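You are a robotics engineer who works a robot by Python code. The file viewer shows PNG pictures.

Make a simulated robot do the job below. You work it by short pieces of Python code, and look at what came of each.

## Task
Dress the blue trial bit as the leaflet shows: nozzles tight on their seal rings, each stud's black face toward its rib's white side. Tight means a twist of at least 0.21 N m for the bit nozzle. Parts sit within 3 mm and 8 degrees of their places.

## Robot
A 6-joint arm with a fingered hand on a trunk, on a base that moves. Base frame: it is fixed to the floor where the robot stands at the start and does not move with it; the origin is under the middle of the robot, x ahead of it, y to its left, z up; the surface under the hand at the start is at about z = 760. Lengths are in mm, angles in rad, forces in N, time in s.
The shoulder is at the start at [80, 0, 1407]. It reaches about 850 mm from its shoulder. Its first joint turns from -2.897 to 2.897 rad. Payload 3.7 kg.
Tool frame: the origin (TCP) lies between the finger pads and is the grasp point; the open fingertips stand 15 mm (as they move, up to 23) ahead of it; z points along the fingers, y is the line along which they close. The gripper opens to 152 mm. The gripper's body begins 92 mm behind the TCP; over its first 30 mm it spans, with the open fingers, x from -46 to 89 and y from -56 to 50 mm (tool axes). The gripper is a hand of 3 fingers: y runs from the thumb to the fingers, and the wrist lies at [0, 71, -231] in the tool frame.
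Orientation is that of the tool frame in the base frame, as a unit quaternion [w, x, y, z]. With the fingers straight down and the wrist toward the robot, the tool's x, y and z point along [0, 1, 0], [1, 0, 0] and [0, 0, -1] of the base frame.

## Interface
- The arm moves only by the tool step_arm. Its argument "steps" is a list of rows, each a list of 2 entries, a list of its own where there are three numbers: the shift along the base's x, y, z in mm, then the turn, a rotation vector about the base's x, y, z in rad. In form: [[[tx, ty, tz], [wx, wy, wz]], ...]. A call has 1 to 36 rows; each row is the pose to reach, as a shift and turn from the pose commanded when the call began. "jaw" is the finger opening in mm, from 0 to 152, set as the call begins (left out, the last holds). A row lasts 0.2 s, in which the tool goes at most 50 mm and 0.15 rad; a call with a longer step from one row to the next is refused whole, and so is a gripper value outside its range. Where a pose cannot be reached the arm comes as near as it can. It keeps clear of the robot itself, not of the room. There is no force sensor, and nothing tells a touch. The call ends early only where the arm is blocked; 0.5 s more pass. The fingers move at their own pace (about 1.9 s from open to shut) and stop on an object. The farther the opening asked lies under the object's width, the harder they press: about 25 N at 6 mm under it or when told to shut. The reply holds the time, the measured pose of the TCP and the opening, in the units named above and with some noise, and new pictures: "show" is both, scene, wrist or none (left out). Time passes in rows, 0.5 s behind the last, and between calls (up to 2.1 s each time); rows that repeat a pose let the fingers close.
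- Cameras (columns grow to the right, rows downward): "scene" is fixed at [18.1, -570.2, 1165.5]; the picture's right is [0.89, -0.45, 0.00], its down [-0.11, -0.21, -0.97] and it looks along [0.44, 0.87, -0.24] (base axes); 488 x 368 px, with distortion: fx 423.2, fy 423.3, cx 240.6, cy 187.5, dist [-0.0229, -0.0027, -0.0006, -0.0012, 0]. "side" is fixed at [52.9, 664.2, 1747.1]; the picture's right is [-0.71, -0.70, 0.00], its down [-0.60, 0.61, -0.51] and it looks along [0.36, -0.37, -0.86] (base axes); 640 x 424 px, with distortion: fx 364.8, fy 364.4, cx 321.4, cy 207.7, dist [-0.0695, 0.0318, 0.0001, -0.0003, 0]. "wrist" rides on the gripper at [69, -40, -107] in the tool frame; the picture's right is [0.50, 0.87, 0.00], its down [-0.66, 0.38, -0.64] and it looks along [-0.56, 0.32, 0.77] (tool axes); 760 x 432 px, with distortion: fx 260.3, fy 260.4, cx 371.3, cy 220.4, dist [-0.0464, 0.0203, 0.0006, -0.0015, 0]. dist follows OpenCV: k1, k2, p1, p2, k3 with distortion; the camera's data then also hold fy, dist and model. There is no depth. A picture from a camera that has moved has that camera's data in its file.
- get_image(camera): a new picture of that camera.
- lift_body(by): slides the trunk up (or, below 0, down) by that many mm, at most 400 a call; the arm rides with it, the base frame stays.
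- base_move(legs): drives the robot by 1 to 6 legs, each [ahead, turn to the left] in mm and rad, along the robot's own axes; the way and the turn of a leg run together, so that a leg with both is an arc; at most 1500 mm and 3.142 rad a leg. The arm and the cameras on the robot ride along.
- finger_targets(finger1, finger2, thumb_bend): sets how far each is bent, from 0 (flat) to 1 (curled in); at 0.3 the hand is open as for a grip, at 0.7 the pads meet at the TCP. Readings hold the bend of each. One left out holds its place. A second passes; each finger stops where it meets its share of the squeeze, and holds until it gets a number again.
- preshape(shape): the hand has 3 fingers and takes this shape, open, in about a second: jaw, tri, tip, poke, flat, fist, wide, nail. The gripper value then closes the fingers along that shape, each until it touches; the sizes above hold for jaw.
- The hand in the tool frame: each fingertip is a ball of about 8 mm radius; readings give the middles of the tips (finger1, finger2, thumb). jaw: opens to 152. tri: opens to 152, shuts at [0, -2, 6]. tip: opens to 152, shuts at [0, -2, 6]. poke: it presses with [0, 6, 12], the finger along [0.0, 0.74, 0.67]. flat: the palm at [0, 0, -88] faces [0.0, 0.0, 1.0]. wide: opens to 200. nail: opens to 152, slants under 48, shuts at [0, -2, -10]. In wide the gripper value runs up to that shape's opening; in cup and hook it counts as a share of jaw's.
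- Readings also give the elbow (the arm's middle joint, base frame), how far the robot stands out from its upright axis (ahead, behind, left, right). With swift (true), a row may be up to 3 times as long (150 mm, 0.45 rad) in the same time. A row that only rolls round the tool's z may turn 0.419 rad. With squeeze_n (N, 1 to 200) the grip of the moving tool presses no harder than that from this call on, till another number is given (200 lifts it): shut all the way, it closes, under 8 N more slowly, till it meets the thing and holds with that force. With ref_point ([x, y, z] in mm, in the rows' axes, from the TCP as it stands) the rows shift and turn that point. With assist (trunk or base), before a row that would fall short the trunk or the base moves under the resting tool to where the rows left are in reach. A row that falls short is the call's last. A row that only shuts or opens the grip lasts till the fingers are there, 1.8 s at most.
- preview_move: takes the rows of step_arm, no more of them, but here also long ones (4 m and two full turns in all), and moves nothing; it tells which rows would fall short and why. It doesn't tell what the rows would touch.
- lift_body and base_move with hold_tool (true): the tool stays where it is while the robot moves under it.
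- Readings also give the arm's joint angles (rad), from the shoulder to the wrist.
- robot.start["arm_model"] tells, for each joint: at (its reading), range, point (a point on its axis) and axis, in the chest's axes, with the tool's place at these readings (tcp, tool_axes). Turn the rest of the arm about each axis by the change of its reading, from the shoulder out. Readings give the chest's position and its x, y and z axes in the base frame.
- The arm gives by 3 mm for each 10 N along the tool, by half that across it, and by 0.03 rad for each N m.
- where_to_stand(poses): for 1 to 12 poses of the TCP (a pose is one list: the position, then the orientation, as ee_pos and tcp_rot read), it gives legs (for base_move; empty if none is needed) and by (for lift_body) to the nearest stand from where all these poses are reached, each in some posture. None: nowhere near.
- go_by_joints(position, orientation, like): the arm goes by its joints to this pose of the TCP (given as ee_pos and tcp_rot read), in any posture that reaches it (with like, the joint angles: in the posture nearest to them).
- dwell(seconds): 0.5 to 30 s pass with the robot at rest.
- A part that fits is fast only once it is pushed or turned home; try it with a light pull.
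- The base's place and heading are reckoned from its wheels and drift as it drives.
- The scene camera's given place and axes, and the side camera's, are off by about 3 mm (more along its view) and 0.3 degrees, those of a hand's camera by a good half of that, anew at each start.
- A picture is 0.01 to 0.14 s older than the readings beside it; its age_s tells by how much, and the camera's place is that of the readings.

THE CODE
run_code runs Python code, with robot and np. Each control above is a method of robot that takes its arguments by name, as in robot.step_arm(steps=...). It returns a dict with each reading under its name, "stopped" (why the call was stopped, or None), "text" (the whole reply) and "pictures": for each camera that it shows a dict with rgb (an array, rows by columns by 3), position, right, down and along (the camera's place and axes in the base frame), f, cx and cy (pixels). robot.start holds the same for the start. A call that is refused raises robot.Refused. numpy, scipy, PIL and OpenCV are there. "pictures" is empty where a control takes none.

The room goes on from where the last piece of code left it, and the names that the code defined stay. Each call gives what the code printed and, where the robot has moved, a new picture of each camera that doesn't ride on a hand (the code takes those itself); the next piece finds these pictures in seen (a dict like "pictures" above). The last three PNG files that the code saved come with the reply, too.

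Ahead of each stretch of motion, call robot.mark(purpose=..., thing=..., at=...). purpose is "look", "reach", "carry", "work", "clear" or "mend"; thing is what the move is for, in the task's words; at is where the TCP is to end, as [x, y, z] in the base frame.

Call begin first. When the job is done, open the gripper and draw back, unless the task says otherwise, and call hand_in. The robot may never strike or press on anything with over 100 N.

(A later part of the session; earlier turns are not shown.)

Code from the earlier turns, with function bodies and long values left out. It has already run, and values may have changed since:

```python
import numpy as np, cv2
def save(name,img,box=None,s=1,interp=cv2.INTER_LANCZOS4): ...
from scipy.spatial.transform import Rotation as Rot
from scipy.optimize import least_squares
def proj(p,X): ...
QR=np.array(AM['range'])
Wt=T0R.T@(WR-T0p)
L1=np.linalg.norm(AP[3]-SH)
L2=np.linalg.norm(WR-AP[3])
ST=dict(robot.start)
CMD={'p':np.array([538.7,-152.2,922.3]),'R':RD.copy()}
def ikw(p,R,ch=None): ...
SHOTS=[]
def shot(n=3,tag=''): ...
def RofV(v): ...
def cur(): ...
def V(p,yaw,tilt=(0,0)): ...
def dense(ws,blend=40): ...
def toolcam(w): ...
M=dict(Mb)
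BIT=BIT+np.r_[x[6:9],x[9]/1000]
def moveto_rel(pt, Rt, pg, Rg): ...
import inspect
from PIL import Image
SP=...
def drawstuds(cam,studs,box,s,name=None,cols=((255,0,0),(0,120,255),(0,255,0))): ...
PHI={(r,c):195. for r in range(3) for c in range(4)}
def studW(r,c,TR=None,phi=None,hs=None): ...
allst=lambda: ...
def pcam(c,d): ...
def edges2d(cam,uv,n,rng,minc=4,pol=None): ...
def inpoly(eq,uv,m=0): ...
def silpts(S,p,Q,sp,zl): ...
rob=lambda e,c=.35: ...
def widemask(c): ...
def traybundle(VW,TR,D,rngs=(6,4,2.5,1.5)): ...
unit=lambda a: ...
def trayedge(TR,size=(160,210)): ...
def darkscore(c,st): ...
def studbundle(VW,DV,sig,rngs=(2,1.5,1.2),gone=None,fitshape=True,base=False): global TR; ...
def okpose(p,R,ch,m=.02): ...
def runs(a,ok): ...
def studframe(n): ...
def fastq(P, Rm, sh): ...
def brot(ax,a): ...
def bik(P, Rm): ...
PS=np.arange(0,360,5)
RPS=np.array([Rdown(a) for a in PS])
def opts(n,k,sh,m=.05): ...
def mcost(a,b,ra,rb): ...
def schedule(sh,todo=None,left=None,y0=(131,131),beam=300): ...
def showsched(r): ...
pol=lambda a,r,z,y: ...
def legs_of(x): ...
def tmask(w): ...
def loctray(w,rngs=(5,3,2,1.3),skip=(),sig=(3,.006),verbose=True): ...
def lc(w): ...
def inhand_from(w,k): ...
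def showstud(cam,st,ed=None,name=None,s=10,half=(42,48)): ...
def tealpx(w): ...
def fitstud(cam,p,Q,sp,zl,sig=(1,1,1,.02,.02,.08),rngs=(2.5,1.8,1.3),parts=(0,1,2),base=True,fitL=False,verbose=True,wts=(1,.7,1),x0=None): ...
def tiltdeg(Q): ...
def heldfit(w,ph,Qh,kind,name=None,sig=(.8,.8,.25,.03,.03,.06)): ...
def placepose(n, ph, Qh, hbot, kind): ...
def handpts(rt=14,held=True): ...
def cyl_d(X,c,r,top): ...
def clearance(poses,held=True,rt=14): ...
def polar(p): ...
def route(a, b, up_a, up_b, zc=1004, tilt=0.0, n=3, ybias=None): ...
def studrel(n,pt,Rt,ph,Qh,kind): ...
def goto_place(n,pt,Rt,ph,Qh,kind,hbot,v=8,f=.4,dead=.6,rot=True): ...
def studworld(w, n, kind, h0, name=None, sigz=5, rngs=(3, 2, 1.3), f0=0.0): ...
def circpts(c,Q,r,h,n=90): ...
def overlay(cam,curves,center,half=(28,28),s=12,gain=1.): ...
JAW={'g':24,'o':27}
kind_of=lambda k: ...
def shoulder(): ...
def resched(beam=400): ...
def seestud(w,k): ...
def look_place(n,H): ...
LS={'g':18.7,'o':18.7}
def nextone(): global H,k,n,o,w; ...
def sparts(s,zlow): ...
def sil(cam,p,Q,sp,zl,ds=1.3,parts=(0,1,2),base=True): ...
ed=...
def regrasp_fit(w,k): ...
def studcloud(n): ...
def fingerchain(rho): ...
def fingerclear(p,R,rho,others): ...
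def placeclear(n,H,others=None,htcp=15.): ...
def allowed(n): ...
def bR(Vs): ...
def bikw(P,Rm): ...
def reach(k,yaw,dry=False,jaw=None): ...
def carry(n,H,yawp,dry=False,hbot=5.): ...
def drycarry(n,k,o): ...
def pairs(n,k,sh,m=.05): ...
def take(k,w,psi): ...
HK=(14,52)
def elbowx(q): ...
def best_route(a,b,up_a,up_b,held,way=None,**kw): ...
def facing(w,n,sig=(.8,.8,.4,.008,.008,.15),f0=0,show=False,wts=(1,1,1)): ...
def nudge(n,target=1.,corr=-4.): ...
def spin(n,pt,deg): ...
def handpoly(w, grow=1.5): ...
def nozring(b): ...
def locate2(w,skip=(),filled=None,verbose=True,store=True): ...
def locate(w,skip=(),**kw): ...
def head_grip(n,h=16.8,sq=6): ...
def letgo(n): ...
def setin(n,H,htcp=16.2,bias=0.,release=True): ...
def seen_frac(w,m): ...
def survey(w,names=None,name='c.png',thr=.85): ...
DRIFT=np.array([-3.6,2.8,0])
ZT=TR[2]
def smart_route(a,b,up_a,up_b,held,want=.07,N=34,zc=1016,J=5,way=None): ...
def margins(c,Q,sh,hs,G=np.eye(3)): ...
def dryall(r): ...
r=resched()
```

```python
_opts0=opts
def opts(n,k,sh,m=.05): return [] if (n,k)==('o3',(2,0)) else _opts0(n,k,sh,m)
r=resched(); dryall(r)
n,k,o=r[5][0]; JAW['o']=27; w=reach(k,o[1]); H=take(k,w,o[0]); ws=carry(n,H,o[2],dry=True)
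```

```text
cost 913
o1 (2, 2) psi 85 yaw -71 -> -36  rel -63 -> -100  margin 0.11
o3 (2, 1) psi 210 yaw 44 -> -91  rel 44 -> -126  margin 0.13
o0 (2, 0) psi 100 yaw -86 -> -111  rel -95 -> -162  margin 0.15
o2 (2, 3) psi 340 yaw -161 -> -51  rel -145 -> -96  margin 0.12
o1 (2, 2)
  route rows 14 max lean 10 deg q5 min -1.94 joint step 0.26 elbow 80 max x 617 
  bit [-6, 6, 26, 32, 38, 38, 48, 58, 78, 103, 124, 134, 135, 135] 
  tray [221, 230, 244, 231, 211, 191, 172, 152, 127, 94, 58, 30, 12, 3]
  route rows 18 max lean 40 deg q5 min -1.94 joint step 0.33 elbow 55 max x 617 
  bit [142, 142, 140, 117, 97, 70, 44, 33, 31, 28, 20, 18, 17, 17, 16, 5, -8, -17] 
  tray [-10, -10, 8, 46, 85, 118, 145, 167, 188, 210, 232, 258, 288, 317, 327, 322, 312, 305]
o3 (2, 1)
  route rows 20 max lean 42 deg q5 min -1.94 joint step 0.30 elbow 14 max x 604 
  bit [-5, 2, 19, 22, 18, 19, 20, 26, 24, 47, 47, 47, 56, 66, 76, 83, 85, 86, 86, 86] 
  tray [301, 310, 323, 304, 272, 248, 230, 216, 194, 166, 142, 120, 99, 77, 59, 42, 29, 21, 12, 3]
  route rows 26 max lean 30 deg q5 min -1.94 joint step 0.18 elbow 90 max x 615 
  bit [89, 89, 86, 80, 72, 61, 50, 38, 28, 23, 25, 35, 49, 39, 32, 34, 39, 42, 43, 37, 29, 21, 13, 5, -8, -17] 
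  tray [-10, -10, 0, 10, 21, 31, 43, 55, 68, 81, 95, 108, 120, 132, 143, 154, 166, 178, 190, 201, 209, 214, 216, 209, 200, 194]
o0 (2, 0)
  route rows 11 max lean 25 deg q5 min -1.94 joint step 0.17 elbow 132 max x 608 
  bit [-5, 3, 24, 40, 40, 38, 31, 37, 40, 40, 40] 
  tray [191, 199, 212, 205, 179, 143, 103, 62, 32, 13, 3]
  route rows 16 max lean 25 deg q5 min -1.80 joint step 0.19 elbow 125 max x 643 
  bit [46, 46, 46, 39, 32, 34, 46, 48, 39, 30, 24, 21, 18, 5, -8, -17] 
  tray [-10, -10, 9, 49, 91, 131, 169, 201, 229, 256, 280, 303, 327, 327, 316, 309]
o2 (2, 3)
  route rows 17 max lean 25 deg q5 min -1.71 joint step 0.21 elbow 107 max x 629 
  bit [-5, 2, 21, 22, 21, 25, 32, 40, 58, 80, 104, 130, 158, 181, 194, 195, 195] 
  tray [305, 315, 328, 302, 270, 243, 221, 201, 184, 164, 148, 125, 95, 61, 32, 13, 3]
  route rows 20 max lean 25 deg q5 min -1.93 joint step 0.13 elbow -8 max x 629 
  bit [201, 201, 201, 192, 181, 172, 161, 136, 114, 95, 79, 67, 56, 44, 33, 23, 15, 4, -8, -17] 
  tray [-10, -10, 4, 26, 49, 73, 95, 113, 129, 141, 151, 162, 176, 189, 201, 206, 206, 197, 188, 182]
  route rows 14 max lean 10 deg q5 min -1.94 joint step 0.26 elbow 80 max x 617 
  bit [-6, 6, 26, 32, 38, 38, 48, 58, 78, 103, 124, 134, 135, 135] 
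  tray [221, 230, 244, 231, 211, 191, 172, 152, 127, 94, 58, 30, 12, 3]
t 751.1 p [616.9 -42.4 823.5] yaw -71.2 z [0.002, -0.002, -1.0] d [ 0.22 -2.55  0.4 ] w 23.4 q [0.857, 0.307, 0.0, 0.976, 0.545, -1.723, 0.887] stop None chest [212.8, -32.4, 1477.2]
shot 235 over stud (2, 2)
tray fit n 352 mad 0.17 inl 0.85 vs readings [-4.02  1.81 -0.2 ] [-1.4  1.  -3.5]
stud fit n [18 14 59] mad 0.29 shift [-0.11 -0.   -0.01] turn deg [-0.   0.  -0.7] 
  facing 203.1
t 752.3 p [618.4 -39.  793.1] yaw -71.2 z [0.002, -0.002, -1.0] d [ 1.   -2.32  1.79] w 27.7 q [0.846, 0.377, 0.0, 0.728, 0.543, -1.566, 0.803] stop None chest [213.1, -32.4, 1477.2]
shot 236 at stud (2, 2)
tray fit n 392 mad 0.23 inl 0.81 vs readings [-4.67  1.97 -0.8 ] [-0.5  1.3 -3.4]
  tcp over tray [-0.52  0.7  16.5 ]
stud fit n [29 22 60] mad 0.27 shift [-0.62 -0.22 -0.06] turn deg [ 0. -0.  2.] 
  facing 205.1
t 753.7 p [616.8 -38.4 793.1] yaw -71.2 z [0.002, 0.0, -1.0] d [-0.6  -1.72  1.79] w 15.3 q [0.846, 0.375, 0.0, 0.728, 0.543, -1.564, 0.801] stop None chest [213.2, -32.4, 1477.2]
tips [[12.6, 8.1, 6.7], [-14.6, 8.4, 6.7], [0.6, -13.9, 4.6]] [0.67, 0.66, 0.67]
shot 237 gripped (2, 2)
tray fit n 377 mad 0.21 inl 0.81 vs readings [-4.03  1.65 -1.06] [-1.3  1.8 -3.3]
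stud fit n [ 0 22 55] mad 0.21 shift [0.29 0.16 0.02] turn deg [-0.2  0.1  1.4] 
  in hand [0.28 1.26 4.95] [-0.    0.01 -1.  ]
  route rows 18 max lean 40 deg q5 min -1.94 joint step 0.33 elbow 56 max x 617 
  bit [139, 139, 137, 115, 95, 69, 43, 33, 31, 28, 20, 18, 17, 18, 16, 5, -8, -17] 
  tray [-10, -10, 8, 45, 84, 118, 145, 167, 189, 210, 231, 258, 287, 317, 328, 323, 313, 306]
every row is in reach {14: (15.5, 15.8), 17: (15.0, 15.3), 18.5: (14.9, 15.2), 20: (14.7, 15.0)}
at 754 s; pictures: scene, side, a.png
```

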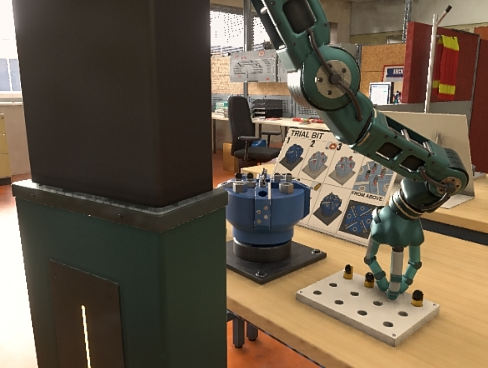

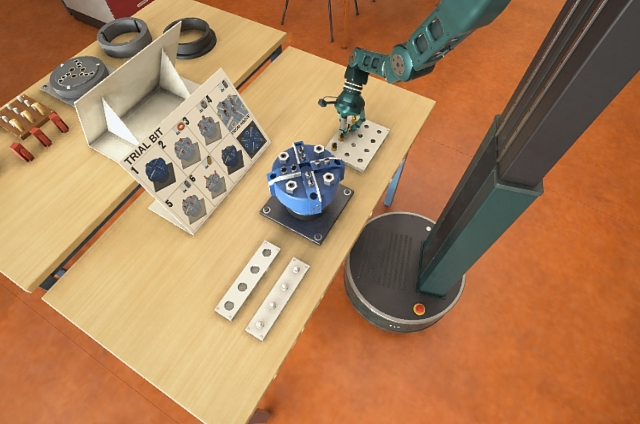

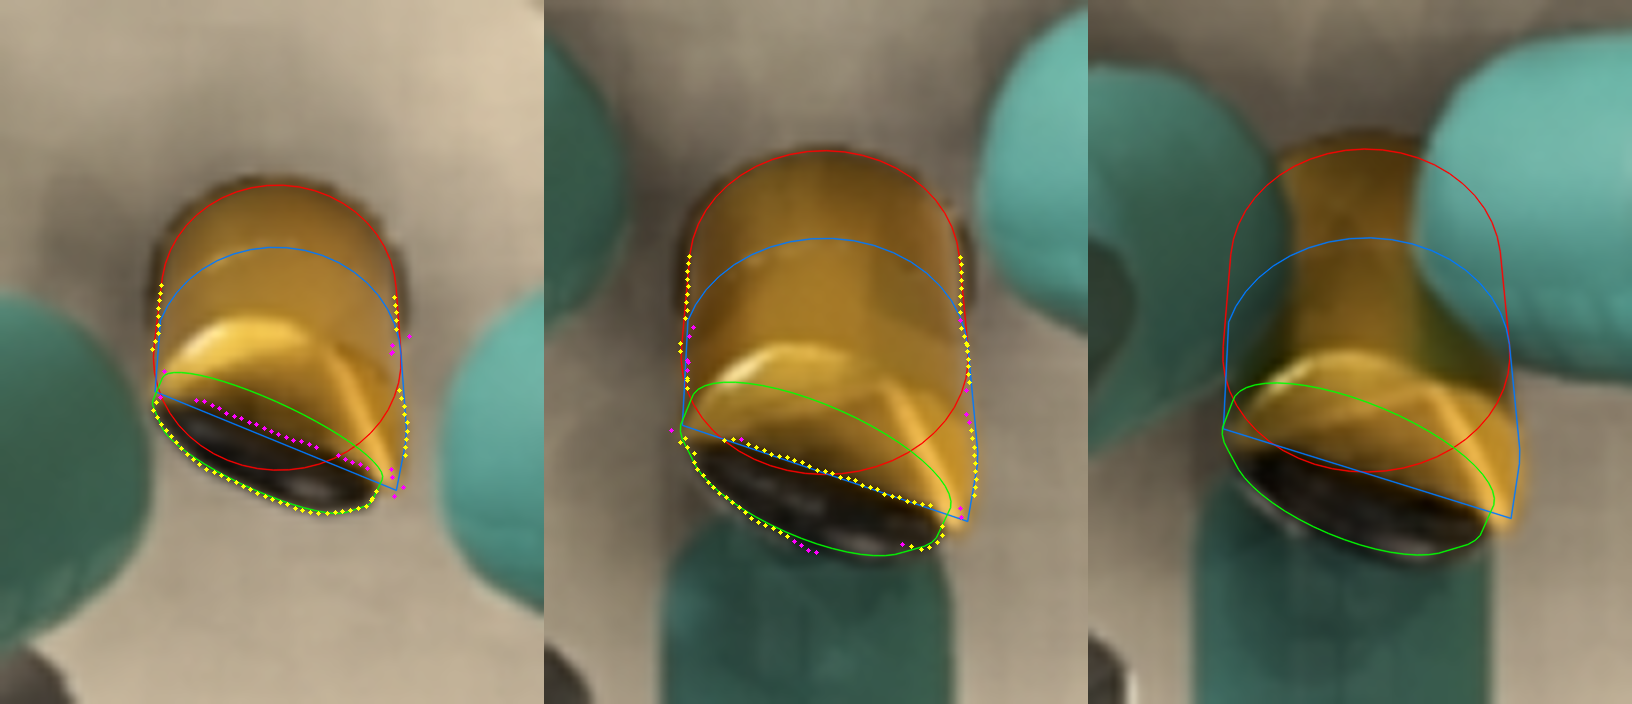

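```python
import inspect
print(n,k,o)
print(H)
print(SP['o'],SP.get('i'),LS,JAW,PS)
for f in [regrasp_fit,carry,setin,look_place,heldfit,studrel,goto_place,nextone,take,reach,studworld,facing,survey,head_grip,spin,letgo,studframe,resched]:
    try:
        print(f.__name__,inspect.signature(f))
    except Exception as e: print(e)
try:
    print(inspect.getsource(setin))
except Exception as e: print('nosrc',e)
print(len(SHOTS))
```

```text
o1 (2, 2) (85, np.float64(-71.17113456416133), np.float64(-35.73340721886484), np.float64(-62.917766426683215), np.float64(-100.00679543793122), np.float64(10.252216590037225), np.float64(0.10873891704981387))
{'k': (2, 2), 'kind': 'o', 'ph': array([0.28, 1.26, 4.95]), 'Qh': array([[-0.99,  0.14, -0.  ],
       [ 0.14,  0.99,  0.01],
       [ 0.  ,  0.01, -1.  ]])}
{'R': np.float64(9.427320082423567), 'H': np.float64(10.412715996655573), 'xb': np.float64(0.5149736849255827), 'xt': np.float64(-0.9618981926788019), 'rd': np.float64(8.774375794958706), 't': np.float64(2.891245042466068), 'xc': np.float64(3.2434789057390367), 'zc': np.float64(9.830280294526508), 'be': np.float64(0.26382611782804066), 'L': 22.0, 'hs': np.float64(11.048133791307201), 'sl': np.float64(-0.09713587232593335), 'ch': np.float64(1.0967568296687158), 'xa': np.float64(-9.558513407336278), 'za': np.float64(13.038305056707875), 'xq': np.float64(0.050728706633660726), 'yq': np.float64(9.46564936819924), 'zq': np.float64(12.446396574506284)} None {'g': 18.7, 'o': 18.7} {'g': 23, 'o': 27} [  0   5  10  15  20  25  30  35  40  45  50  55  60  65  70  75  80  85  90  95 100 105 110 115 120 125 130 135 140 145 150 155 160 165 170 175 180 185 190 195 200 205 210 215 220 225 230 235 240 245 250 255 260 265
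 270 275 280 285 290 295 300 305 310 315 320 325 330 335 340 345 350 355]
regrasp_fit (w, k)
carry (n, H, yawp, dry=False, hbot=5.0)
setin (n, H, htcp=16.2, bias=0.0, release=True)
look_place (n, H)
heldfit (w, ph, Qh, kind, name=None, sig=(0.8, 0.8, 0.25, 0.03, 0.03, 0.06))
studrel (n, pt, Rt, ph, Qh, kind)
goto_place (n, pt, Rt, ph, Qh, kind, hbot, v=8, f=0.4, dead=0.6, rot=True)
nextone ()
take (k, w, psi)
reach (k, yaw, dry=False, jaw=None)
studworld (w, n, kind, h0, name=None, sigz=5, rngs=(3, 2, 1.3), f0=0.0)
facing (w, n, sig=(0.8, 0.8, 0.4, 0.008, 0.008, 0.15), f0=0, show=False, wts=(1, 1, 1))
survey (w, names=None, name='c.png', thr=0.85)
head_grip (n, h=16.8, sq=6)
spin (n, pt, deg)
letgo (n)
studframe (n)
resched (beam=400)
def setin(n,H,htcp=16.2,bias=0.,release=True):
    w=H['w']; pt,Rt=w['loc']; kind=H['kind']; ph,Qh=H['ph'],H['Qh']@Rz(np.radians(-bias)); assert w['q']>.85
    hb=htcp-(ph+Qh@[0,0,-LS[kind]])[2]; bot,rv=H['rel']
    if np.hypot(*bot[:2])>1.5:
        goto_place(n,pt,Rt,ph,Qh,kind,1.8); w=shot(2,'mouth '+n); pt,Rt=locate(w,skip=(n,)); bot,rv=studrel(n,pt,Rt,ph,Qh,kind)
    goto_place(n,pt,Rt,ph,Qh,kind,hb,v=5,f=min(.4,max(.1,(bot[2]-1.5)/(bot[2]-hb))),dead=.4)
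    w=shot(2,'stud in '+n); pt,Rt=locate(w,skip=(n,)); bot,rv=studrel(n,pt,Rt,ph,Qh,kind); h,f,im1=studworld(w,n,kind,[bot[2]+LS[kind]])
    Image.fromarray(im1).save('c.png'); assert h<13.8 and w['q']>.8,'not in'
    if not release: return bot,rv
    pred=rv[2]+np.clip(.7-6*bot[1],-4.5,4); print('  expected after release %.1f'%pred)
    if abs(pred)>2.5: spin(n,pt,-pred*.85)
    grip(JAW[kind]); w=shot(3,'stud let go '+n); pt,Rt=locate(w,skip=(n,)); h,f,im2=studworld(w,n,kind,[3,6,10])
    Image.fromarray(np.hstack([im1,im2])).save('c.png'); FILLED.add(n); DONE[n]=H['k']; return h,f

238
at 754 s; pictures: none, as the robot has not moved
```

```python
print(SP['g'])
w=SHOTS[237]; print(w['tag'],PHI[2])
xq0=SP['o']['xq']
for xq in (xq0,-.3,-.6,-.9):
    SP['o']['xq']=xq
    p,Q,sp,zl=studW(*k); c=lc(w)
    st2,ed=fitstud(c,p,Q,sp,zl,sig=(.7,.7,.15,.015,.015,.05),base=False,parts=(1,2)); print(xq,np.exp(-(ed[1]/.5)**2).sum(),len(ed[1]))
SP['o']['xq']=-.6
H=regrasp_fit(w,k)
st2,ed=fitstud(lc(w),*studW(*k),sig=(.7,.7,.15,.015,.015,.05),base=False,parts=(1,2))
showstud(lc(w),st2,ed,'a.png',s=12,half=(34,44)); save(w,'b.png') if False else None
Image.fromarray(w['rgb'].astype(np.uint8)).save('b.png')
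```

```text
{'R': np.float64(7.96862542339349), 'H': np.float64(8.827089456341032), 'xb': np.float64(2.0625529025326665), 'xt': np.float64(-0.2882206568667197), 'rd': np.float64(7.190312963180023), 't': np.float64(3.0340851604552554), 'xc': np.float64(3.229448031905833), 'zc': np.float64(8.684964803714157), 'be': np.float64(0.269929257831768), 'L': 22.0, 'hs': np.float64(10.937767588599199), 'sl': np.float64(-0.11132689882291688), 'ch': np.float64(1.0108538879143172), 'xa': np.float64(-8.105060921801696), 'za': np.float64(11.264068292522659), 'xq': np.float64(-0.6166734055907418), 'yq': np.float64(7.985426316081945), 'zq': np.float64(10.472822836284937)}
Traceback (most recent call last):
  File "code188", line 2, in <module>
    w=SHOTS[237]; print(w['tag'],PHI[2])
                                 ~~~^^^
KeyError: 2
at 754 s; pictures: none, as the robot has not moved
```

```python
w=SHOTS[237]; print(w['tag'],PHI)
xq0=SP['o']['xq']
for xq in (xq0,-.3,-.6,-.9):
    SP['o']['xq']=xq
    p,Q,sp,zl=studW(*k); c=lc(w)
    st2,ed=fitstud(c,p,Q,sp,zl,sig=(.7,.7,.15,.015,.015,.05),base=False,parts=(1,2)); print(xq,np.exp(-(ed[1]/.5)**2).sum(),len(ed[1]))
SP['o']['xq']=-.6
H=regrasp_fit(w,k)
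st2,ed=fitstud(lc(w),*studW(*k),sig=(.7,.7,.15,.015,.015,.05),base=False,parts=(1,2))
showstud(lc(w),st2,ed,'a.png',s=12,half=(34,44))
Image.fromarray(np.clip(w['rgb'],0,255).astype(np.uint8)).save('b.png')
```

```text
gripped (2, 2) {(0, 0): 194.6366565514849, (0, 1): 202.4108950943482, (0, 2): 218.44608859163577, (0, 3): 159.06265233318192, (1, 0): 217.11683299899323, (1, 1): 159.9984728039948, (1, 2): 174.20319355710504, (1, 3): 193.56919529377635, (2, 0): 174.09942232038244, (2, 1): 194.04491688284165, (2, 2): 205.09042796726652, (2, 3): 218.94632548901464}
stud fit n [ 0 22 55] mad 0.21 shift [0.29 0.16 0.02] turn deg [-0.2  0.1  1.4] 
0.050728706633660726 51.02204997455649 77
stud fit n [ 0 19 63] mad 0.28 shift [0.57 0.37 0.03] turn deg [-0.3  0.2  0.6] 
-0.3 52.72916070719186 82
stud fit n [ 0 21 71] mad 0.33 shift [0.84 0.52 0.04] turn deg [-0.5  0.4 -0.3] 
-0.6 55.01136821535548 92
stud fit n [ 0 19 71] mad 0.25 shift [1.08 0.63 0.03] turn deg [-0.5  0.4 -0.7] 
-0.9 57.96924730783015 90
stud fit n [ 0 21 71] mad 0.33 shift [0.84 0.52 0.04] turn deg [-0.5  0.4 -0.3] 
  in hand [-0.22  1.68  4.94] [-0.01  0.01 -1.  ]
stud fit n [ 0 21 71] mad 0.33 shift [0.84 0.52 0.04] turn deg [-0.5  0.4 -0.3]
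at 754 s; pictures: a.png, b.png
```

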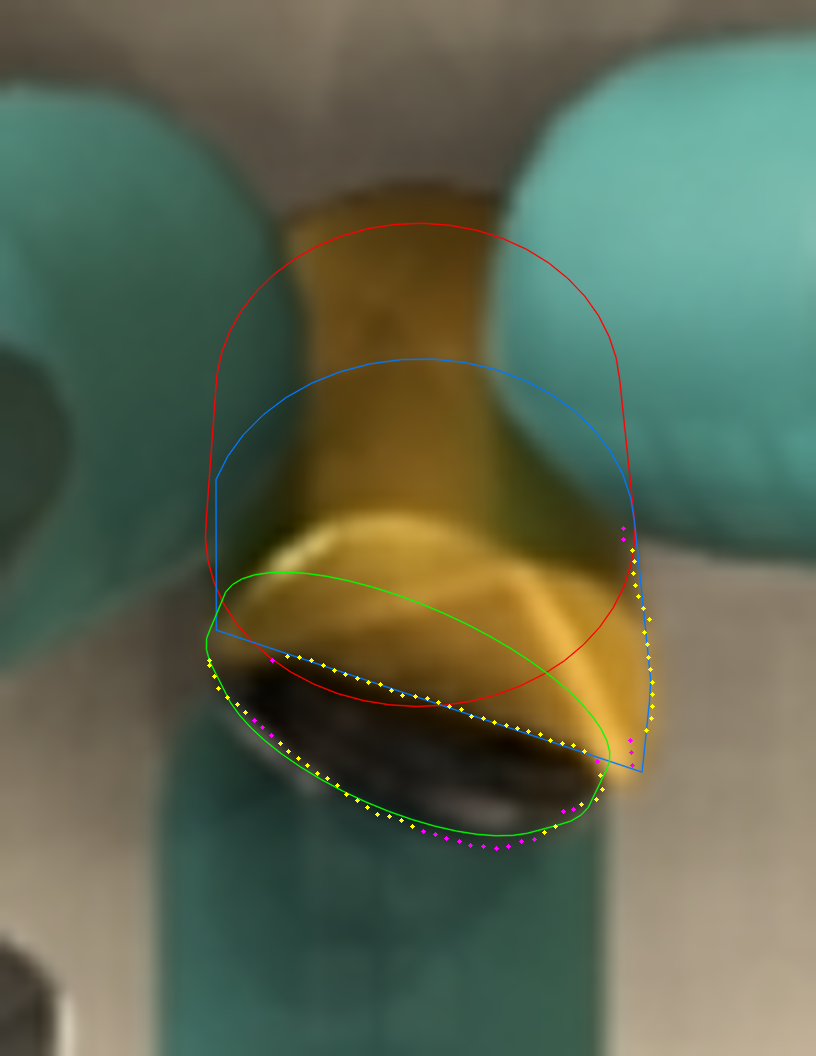

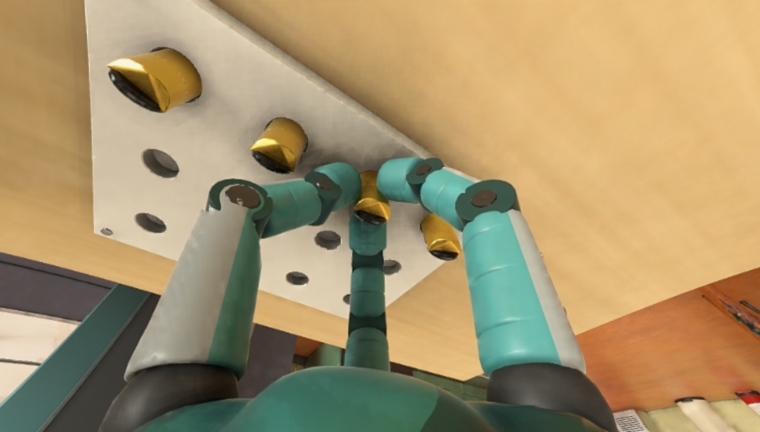

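```python
SP['o']['xq']=-.45
H=regrasp_fit(SHOTS[237],k); H['ph']=np.array([0.1,1.4,H['ph'][2]])
print(placeclear(n,H))
w=carry(n,H,o[2])
Image.fromarray(np.clip(w['rgb'],0,255).astype(np.uint8)).save('a.png')
```

```text
stud fit n [ 0 19 67] mad 0.29 shift [0.71 0.47 0.03] turn deg [-0.4  0.3  0.1] 
  in hand [-0.1   1.61  4.94] [-0.01  0.01 -1.  ]
{14: (15.9, 16.2), 17: (15.5, 15.8), 18.5: (15.4, 15.7), 20: (15.4, 15.7)}
  route rows 18 max lean 40 deg q5 min -1.94 joint step 0.33 elbow 57 max x 617 
  bit [139, 139, 137, 115, 95, 69, 43, 34, 31, 28, 20, 18, 17, 18, 16, 5, -8, -17] 
  tray [-10, -10, 8, 45, 84, 118, 146, 167, 189, 210, 232, 258, 288, 317, 328, 324, 313, 306]
t 757.8 p [417.  316.9 969.2] yaw -38.2 z [0.367, -0.234, -0.9] d [-0.68 -4.92  1.36] w 13.3 q [-0.728, 0.138, 0.0, 1.805, 0.229, -1.813, 1.979] stop None chest [213.3, -32.3, 1477.2]
shot 238 stud over o1
fit n 65 mad 0.094 inl 0.98 vs readings [-1.84  3.03  0.12] [-0.1 -0.2  0. ]
  fit2 n 88 105 inl 0.98 1.00 moved [0.26 0.19 0.25] [ 0.3  2.8 -2.4]
stud fit n [ 5 13 46] mad 0.36 shift [0.29 0.21 0.02] turn deg [ 1.3 -0.5 -1.5] 
  held: shoulder [-0.16  1.65  4.93] bottom [-0.14  1.87 23.63] axis [-0.   -0.01 -1.  ] psi -174.8
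  stud end in hole frame [3.35 3.39 5.06] tilt [ 1.4 -0.9] facing off -1.7 tcp h 28.7
at 758 s; pictures: scene, side, b.png, a.png
```

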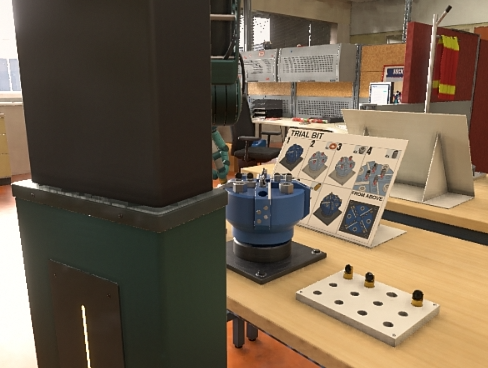

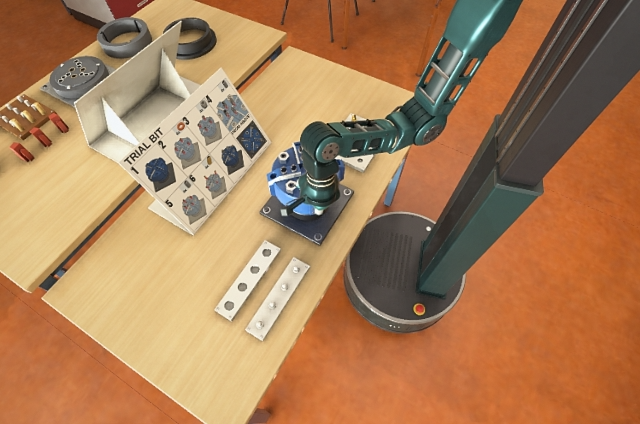

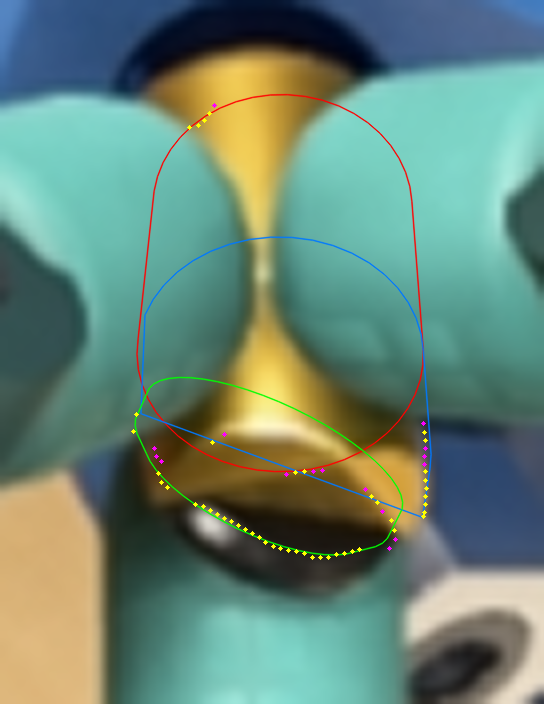

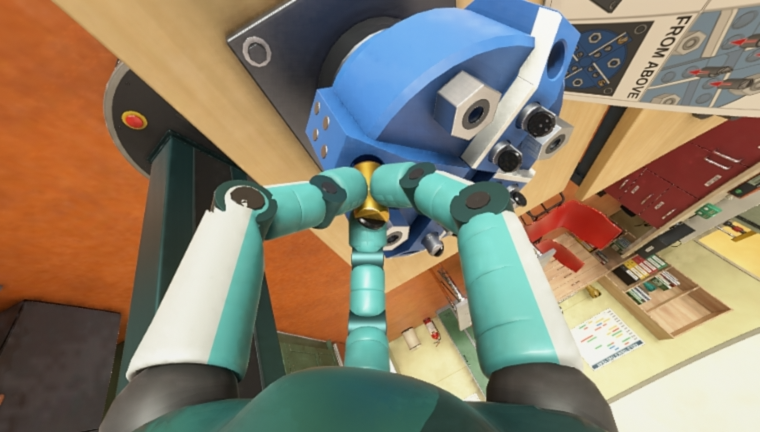

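```python
for i in range(215,239):
    s=SHOTS[i]['st']; print(i,SHOTS[i]['tag'],round(s['grip_width'],1),s['fingertips'],s['bend'])
def cropim(w,box,s=8):
    im=np.clip(w['rgb'],0,255).astype(np.uint8)[box[1]:box[3],box[0]:box[2]]; return cv2.resize(im,None,fx=s,fy=s,interpolation=cv2.INTER_CUBIC)
w=shot(6,'held gold again')
box=(330,145,410,245)
Image.fromarray(np.hstack([cropim(SHOTS[237],box),cropim(w,box)])).save('a.png')
print(ST['fingertips'])
```

```text
215 head turned m3 10.5 [[11.7, 5.8, 6.1], [-17.3, 10.7, 5.5], [0.3, -8.1, 4.7]] [0.68, 0.65, 0.69]
216 nudged m3 26.1 [[17.2, 9.6, 6.0], [-19.3, 11.3, 6.4], [0.0, -20.0, 5.9]] [0.64, 0.63, 0.63]
217 head gripped m3 9.4 [[10.9, 6.0, 5.2], [-13.0, 8.2, 5.7], [-0.6, -9.0, 5.0]] [0.68, 0.66, 0.68]
218 head turned m3 9.5 [[10.9, 6.0, 5.2], [-13.0, 8.2, 5.7], [-0.6, -9.0, 5.0]] [0.68, 0.66, 0.68]
219 nudged m3 23.3 [[17.3, 9.9, 5.1], [-16.6, 10.2, 6.4], [-0.5, -18.6, 5.8]] [0.64, 0.64, 0.64]
220 over stud (1, 2) 23.3 [[16.7, 10.2, 6.0], [-16.6, 10.2, 6.4], [-0.5, -18.6, 5.8]] [0.64, 0.64, 0.64]
221 at stud (1, 2) 23.3 [[16.7, 10.2, 6.0], [-16.6, 10.2, 6.4], [-0.5, -18.6, 5.8]] [0.64, 0.64, 0.64]
222 gripped (1, 2) 10.6 [[12.4, 6.3, 6.2], [-13.7, 7.9, 5.7], [0.5, -12.8, 5.8]] [0.67, 0.67, 0.67]
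223 stud over m0 11.5 [[10.9, 6.9, 5.6], [-12.6, 6.9, 6.0], [-0.6, -11.4, 5.2]] [0.68, 0.67, 0.67]
224 stud in m0 11.9 [[10.9, 6.9, 5.6], [-12.7, 7.2, 5.2], [-0.6, -11.4, 5.2]] [0.68, 0.67, 0.67]
225 stud let go m0 22.5 [[16.4, 9.3, 5.8], [-16.4, 9.9, 6.8], [-0.7, -17.3, 6.4]] [0.65, 0.64, 0.64]
226 head gripped m0 10.6 [[11.7, 7.0, 6.0], [-12.0, 6.7, 5.5], [-0.5, -12.4, 5.1]] [0.67, 0.67, 0.67]
227 let go m0 21.3 [[16.3, 10.6, 6.3], [-17.3, 9.9, 6.3], [0.9, -18.7, 5.6]] [0.64, 0.64, 0.65]
228 over stud (0, 2) 21.9 [[16.3, 10.6, 6.3], [-17.3, 9.9, 6.3], [0.3, -19.4, 6.2]] [0.64, 0.64, 0.64]
229 at stud (0, 2) 22.0 [[16.3, 10.6, 6.3], [-17.3, 9.9, 6.3], [0.3, -19.4, 6.2]] [0.64, 0.64, 0.64]
230 gripped (0, 2) 11.7 [[11.2, 6.2, 6.5], [-11.2, 7.6, 6.6], [0.7, -12.4, 5.2]] [0.68, 0.67, 0.67]
231 stud over m2 11.7 [[11.2, 6.2, 6.5], [-11.2, 7.6, 6.6], [0.7, -12.4, 5.2]] [0.68, 0.67, 0.67]
232 mouth m2 11.7 [[11.2, 6.2, 6.5], [-11.2, 7.6, 6.6], [0.7, -12.4, 5.2]] [0.68, 0.67, 0.67]
233 stud in m2 12.0 [[11.2, 6.2, 6.5], [-11.2, 7.6, 6.6], [0.7, -12.4, 5.2]] [0.68, 0.67, 0.67]
234 stud let go m2 22.6 [[16.8, 9.8, 5.3], [-16.8, 10.6, 6.4], [-0.2, -19.1, 5.4]] [0.64, 0.64, 0.64]
235 over stud (2, 2) 23.4 [[16.8, 9.8, 5.3], [-16.8, 10.6, 6.4], [-0.2, -19.1, 5.4]] [0.64, 0.64, 0.64]
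236 at stud (2, 2) 27.7 [[19.1, 11.3, 5.6], [-18.8, 11.3, 5.7], [-0.1, -22.3, 5.5]] [0.63, 0.63, 0.63]
237 gripped (2, 2) 15.3 [[12.6, 8.1, 6.7], [-14.6, 8.4, 6.7], [0.6, -13.9, 4.6]] [0.67, 0.66, 0.67]
238 stud over o1 13.3 [[8.8, 5.8, 4.2], [-13.0, 6.6, 5.3], [0.4, -8.8, 2.5]] [0.7, 0.67, 0.67]
shot 239 held gold again
[[8.8, 5.8, 4.2], [-13.0, 6.6, 5.3], [0.4, -8.8, 2.5]]
at 758 s; pictures: a.png
```

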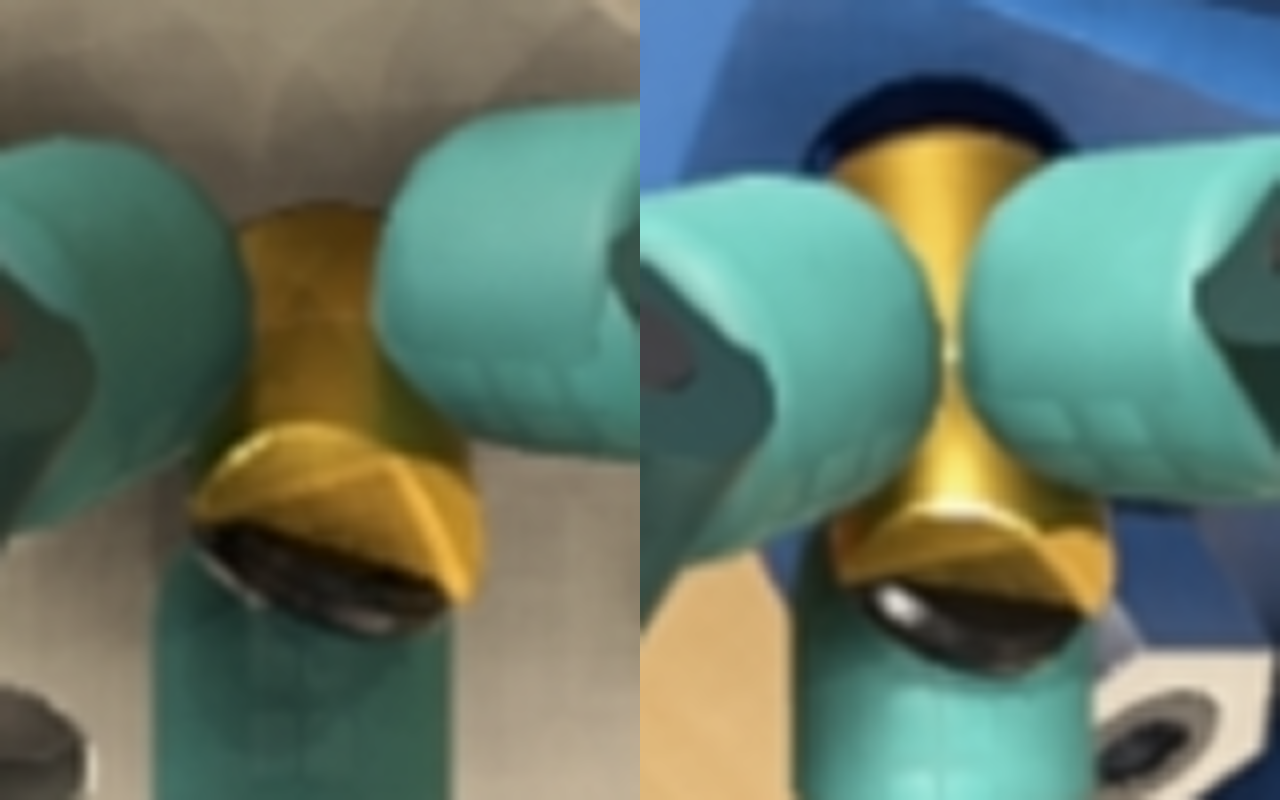

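```python
sp=SP['o']; w=SHOTS[239]; tc=toolcam(w); w0=SHOTS[237]; tc0=toolcam(w0)
p0,Q0=inhand_from(w0,k); print(p0,Q0)
xp=lambda s,z:s['xc']-(z-s['zc'])*np.tan(s['be'])-s['t']/np.cos(s['be']); xj=xp(sp,sp['zq'])+sp['xq']
P=np.array([[sp['xa'],0,sp['za']],[xj,sp['yq'],sp['zq']],[xj,-sp['yq'],sp['zq']]])
print((proj(tc0,p0+P@Q0.T)-[330,145]+.5)*8)
box=(340,150,402,236)
a=cropim(w0,box,12); b=cropim(w,box,12)
g=lambda im:(255*(im/255.)**.7).astype(np.uint8)
im=np.hstack([g(a),g(b)])
for x in range(0,im.shape[1],60): cv2.line(im,(x,0),(x,8),(255,255,255),1)
Image.fromarray(im).save('a.png')
```

```text
[0.55 1.07 4.97] [[-0.99  0.11 -0.  ]
 [ 0.11  0.99  0.  ]
 [ 0.    0.   -1.  ]]
[[391.62 434.6 ]
 [472.57 582.85]
 [186.66 486.53]]
at 758 s; pictures: a.png
```

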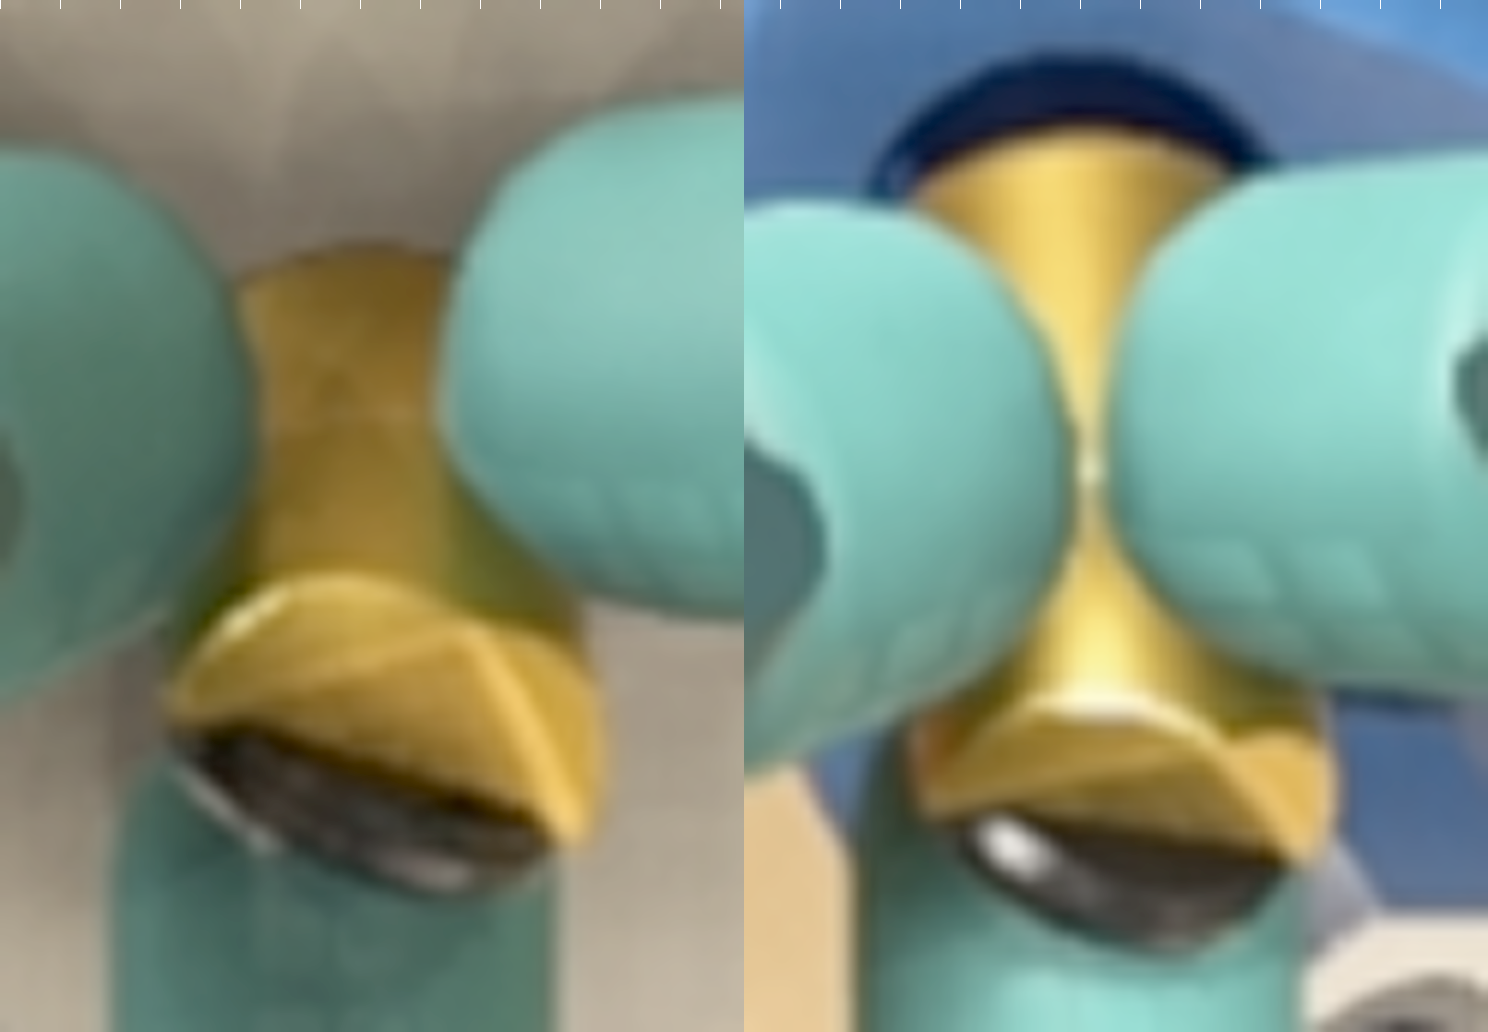

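```python
to=lambda u:(np.array(u,float)+.5)/12-.5+[340,150]
U=to([[478,742],[568,862],[181,812]]); rim=to([[356,130],[168,195],[491,180],[250,150],[430,143]]); side=to([[166,745],[591,780]]); disc=to([[416,955],[300,918],[500,915],[230,860]])
aa=np.linspace(0,2*np.pi,360)
def hull_d(pts,q):
    h=cv2.convexHull((pts*10).astype(np.float32)); return np.array([cv2.pointPolygonTest(h,(float(x*10),float(y*10)),True)/10 for x,y in q])
def mkp(x): return p0+x[:3],Rot.from_rotvec(x[3:6]).as_matrix()@Q0
def F(x,L,useL=1):
    p,Q=mkp(x); sh,hd,dk=sparts(sp,-L); pr=lambda X:proj(tc,p+X@Q.T)
    c=np.c_[np.cos(aa),np.sin(aa),0*aa]*sp['R']; shk=np.r_[c,c+[0,0,-L]]
    return np.r_[(pr(P)-U).ravel(),hull_d(pr(shk),rim)*useL,hull_d(pr(hd),side),hull_d(pr(dk),disc),x[:3]*.03]
for L,uL in ((18.7,1),(22,1),(25,1),(18.7,0)):
    r=least_squares(F,np.zeros(6),args=(L,uL),diff_step=None,x_scale=[1,1,1,.05,.05,.05],jac=lambda x,*a:np.array([(F(x+d,*a)-F(x-d,*a))/(2*d.sum()) for d in np.diag([.1,.1,.1,.005,.005,.005])]).T)
    p,Q=mkp(r.x); print(L,uL,'rms %.2f'%np.sqrt((r.fun**2).mean()),'p',p,'axis',Q[:,2].round(3),'tilt %.1f'%np.degrees(np.arccos(-Q[2,2])),'face',Q[:,0].round(3),'bottom',p-Q[:,2]*L,r.fun.round(1))
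    if L==18.7 and uL: best=(p,Q)
st,ed=fitstud(tc,best[0],best[1],sp,-18.7,sig=(1,1,1,.05,.05,.05),wts=(1.6,.7,1),rngs=(1.8,1.3))
print(st[0],st[1].round(3))
showstud(tc,st,ed,'a.png',s=11,half=(34,48))
for f_ in ST['fingertips']:
    d=st[1].T@(np.array(f_)-st[0]); print('tip in stud frame',d,np.hypot(*d[:2]))
```

```text
18.7 1 rms 0.51 p [-2.75  2.25  8.98] axis [-0.31  0.26 -0.92] tilt 23.6 face [-0.94  0.05  0.33] bottom [ 2.97 -2.6  26.11] [-0.2  0.5  0.6 -0.5  0.1 -1.3 -0.3  0.2 -0.   0.3 -0.3 -0.9 -0.4 -0.2  0.5  0.5  0.9 -0.1  0.   0.1]
22 1 rms 0.58 p [-5.89  4.23 12.34] axis [-0.25  0.22 -0.94] tilt 19.6 face [-0.96  0.1   0.28] bottom [-0.39 -0.7  33.07] [-0.9  0.1  0.5  0.   0.5 -1.   0.2 -0.1 -0.3  0.6 -0.1 -1.3 -0.8 -0.3  0.5  0.8  0.8 -0.2  0.1  0.2]
25 1 rms 0.73 p [-7.95  5.54 14.31] axis [-0.2   0.19 -0.96] tilt 16.0 face [-0.97  0.13  0.23] bottom [-2.98  0.74 38.33] [-1.3 -0.4  0.5  0.5  0.7 -0.9  0.4 -0.3 -0.6  0.7  0.  -1.6 -1.  -0.3  0.4  1.1  0.7 -0.3  0.1  0.3]
18.7 0 rms 0.47 p [-3.36  2.1   9.2 ] axis [-0.27  0.28 -0.92] tilt 23.1 face [-0.95  0.05  0.3 ] bottom [ 1.76 -3.13 26.4 ] [-0.   0.2  0.4 -0.7  0.2 -0.9 -0.   0.  -0.  -0.  -0.  -0.8 -0.6 -0.2  0.6  0.5  1.1 -0.1  0.   0.1]
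stud fit n [29 17 63] mad 0.13 shift [-0.05  0.19  0.05] turn deg [ 0.3 -0.4  0. ] 
[-2.69  2.44  8.96] [[-0.94  0.13 -0.3 ]
 [ 0.05  0.97  0.26]
 [ 0.32  0.23 -0.92]]
tip in stud frame [-12.22   3.68   1.79] 12.763932588663812
tip in stud frame [8.78 1.85 7.52] 8.968444971634773
tip in stud frame [ -5.6  -11.9    2.15] 13.153783746011355
at 758 s; pictures: a.png
```

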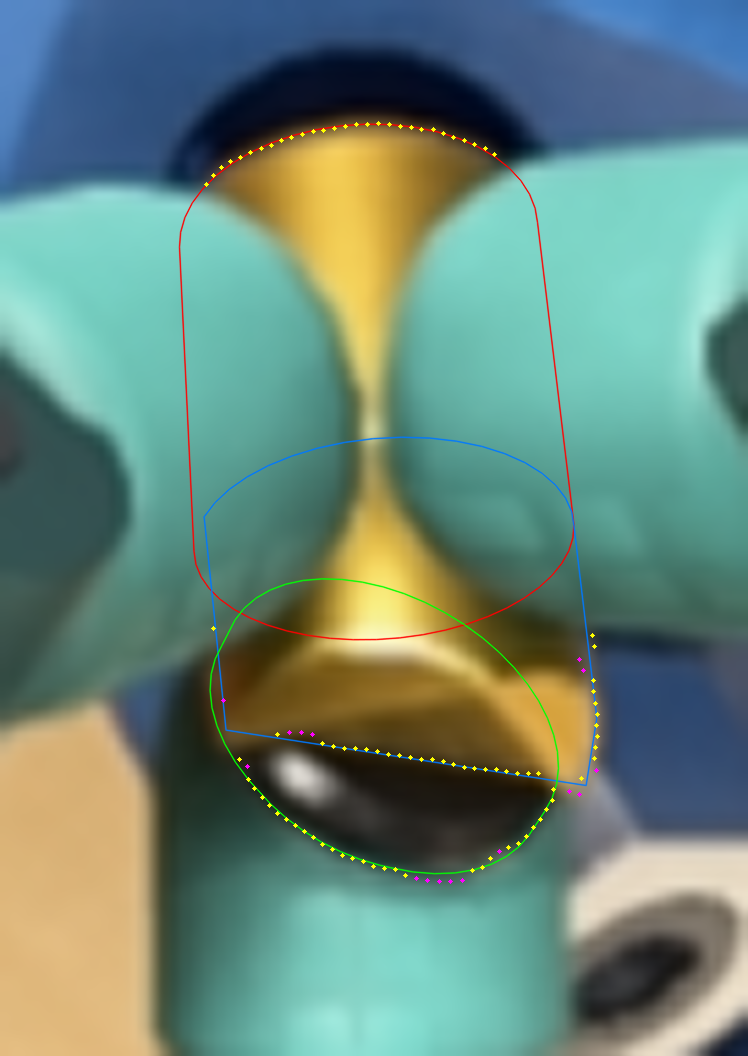

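```python
H0=dict(H); H['ph'],H['Qh']=st[0].copy(),st[1].copy()
pt,Rt=locate(w,skip=(n,)); bot,rv=studrel(n,pt,Rt,H['ph'],H['Qh'],'o')
c,Q=studframe(n); print('hole',c,Q.round(3))
Qs=Q.T@Rt@H['Qh']; rimz=bot+(np.c_[np.cos(aa),np.sin(aa),0*aa]*9.45)@Qs.T; i=rimz[:,2].argmin(); print('lowest rim point',rimz[i],np.hypot(*rimz[i,:2]))
print({kk:v for kk,v in M.items() if np.isscalar(v)} if isinstance(M,dict) else M)
for hb in (4,0,-6,-9,-11):
    pg,Rg=placepose(n,H['ph'],H['Qh'],hb,'o'); v=moveto_rel(pt,Rt,pg,Rg); q=ikw(v[:3],RofV(v))
    print(hb,v.round(2),'z',Rg[:,2].round(2),None if q is None else (q.round(2),np.minimum(q-QR[:,0],QR[:,1]-q).round(2),elbowx(q[None])),'tips h',[(Q.T@(pg+Rg@np.array(f_)-c)).round(1).tolist() for f_ in ST['fingertips']])
```

```text
fit n 65 mad 0.005 inl 0.98 vs readings [-1.93  3.13  0.2 ] [-0.4 -0.1  0. ]
  fit2 n 87 105 inl 0.99 1.00 moved [0.37 0.09 0.15] [ 0.4  2.7 -2.5]
  stud end in hole frame [-0.14 -0.37  2.4 ] tilt [-12.3  18.3] facing off -1.3 tcp h 28.6
hole [425.56 317.67 942.51] [[-0.51  0.78 -0.36]
 [-0.86 -0.46  0.22]
 [-0.    0.42  0.91]]
lowest rim point [ 7.14  4.5  -1.14] 8.44336708046734
{'ri0': 33, 'ri1': 31, 'ri2': 33, 'ri3': 31, 'rm0': 60, 'rm1': 58, 'rm2': 60, 'rm3': 58, 'so0': 17.6, 'so1': 17.6, 'so2': 17.6, 'so3': 17.6, 'x1': 75, 'al': 0.438, 'rho': 8.15, 'rhog': 9.68, 'rb': 72, 'hb': 14.05, 'rhob': 12.84, 'w1': np.float64(11.357025941341234), 'w2': np.float64(16.446646562057055), 'w3': np.float64(16.32), 'x0': 16.32, 'se': 38.76, 'zs': 0.18, 'yo': 0, 'x10': 75.0, 'al0': np.float64(0.4363323129985824), 'br0': 0.0, 'bt0': 0.0, 'x11': 75.0, 'al1': np.float64(0.4363323129985824), 'br1': 0.0, 'bt1': 0.0, 'x12': 75.0, 'al2': np.float64(0.4363323129985824), 'br2': 0.0, 'bt2': 0.0, 'x13': 75.0, 'al3': np.float64(0.4363323129985824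), 'br3': 0.0, 'bt3': 0.0, 'ch': 1.05}
4 [417.43 331.48 966.41 -40.3   -0.63  -0.38] z [ 0.34 -0.58 -0.74] (array([-0.8 ,  0.42,  0.  ,  1.29,  0.11, -1.9 ,  2.15]), array([2.06, 1.57, 0.  , 1.26, 2.75, 0.11, 0.86]), array([199.54])) tips h [[-12.2, 3.7, 24.5], [8.8, 1.8, 30.2], [-5.6, -11.9, 24.9]]
0 [418.88 330.62 962.79 -40.3   -0.63  -0.38] z [ 0.34 -0.58 -0.74] (array([-0.8 ,  0.42,  0.  ,  1.28,  0.11, -1.89,  2.14]), array([2.07, 1.57, 0.  , 1.24, 2.76, 0.12, 0.86]), array([199.63])) tips h [[-12.2, 3.7, 20.5], [8.8, 1.8, 26.2], [-5.6, -11.9, 20.9]]
-6 [421.06 329.32 957.35 -40.3   -0.63  -0.38] z [ 0.34 -0.58 -0.74] (array([-0.79,  0.42,  0.  ,  1.26,  0.11, -1.87,  2.13]), array([2.07, 1.57, 0.  , 1.23, 2.76, 0.14, 0.87]), array([199.84])) tips h [[-12.2, 3.7, 14.5], [8.8, 1.8, 20.2], [-5.6, -11.9, 14.9]]
-9 [422.15 328.68 954.63 -40.3   -0.63  -0.38] z [ 0.34 -0.58 -0.74] (array([-0.79,  0.42,  0.  ,  1.25,  0.1 , -1.86,  2.13]), array([2.07, 1.57, 0.  , 1.22, 2.76, 0.15, 0.87]), array([199.97])) tips h [[-12.2, 3.7, 11.5], [8.8, 1.8, 17.2], [-5.6, -11.9, 11.9]]
-11 [422.87 328.24 952.82 -40.3   -0.63  -0.38] z [ 0.34 -0.58 -0.74] (array([-0.79,  0.42,  0.  ,  1.25,  0.1 , -1.85,  2.13]), array([2.08, 1.57, 0.  , 1.21, 2.76, 0.15, 0.88]), array([200.07])) tips h [[-12.2, 3.7, 9.5], [8.8, 1.8, 15.2], [-5.6, -11.9, 9.9]]
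at 758 s; pictures: none, as the robot has not moved
```

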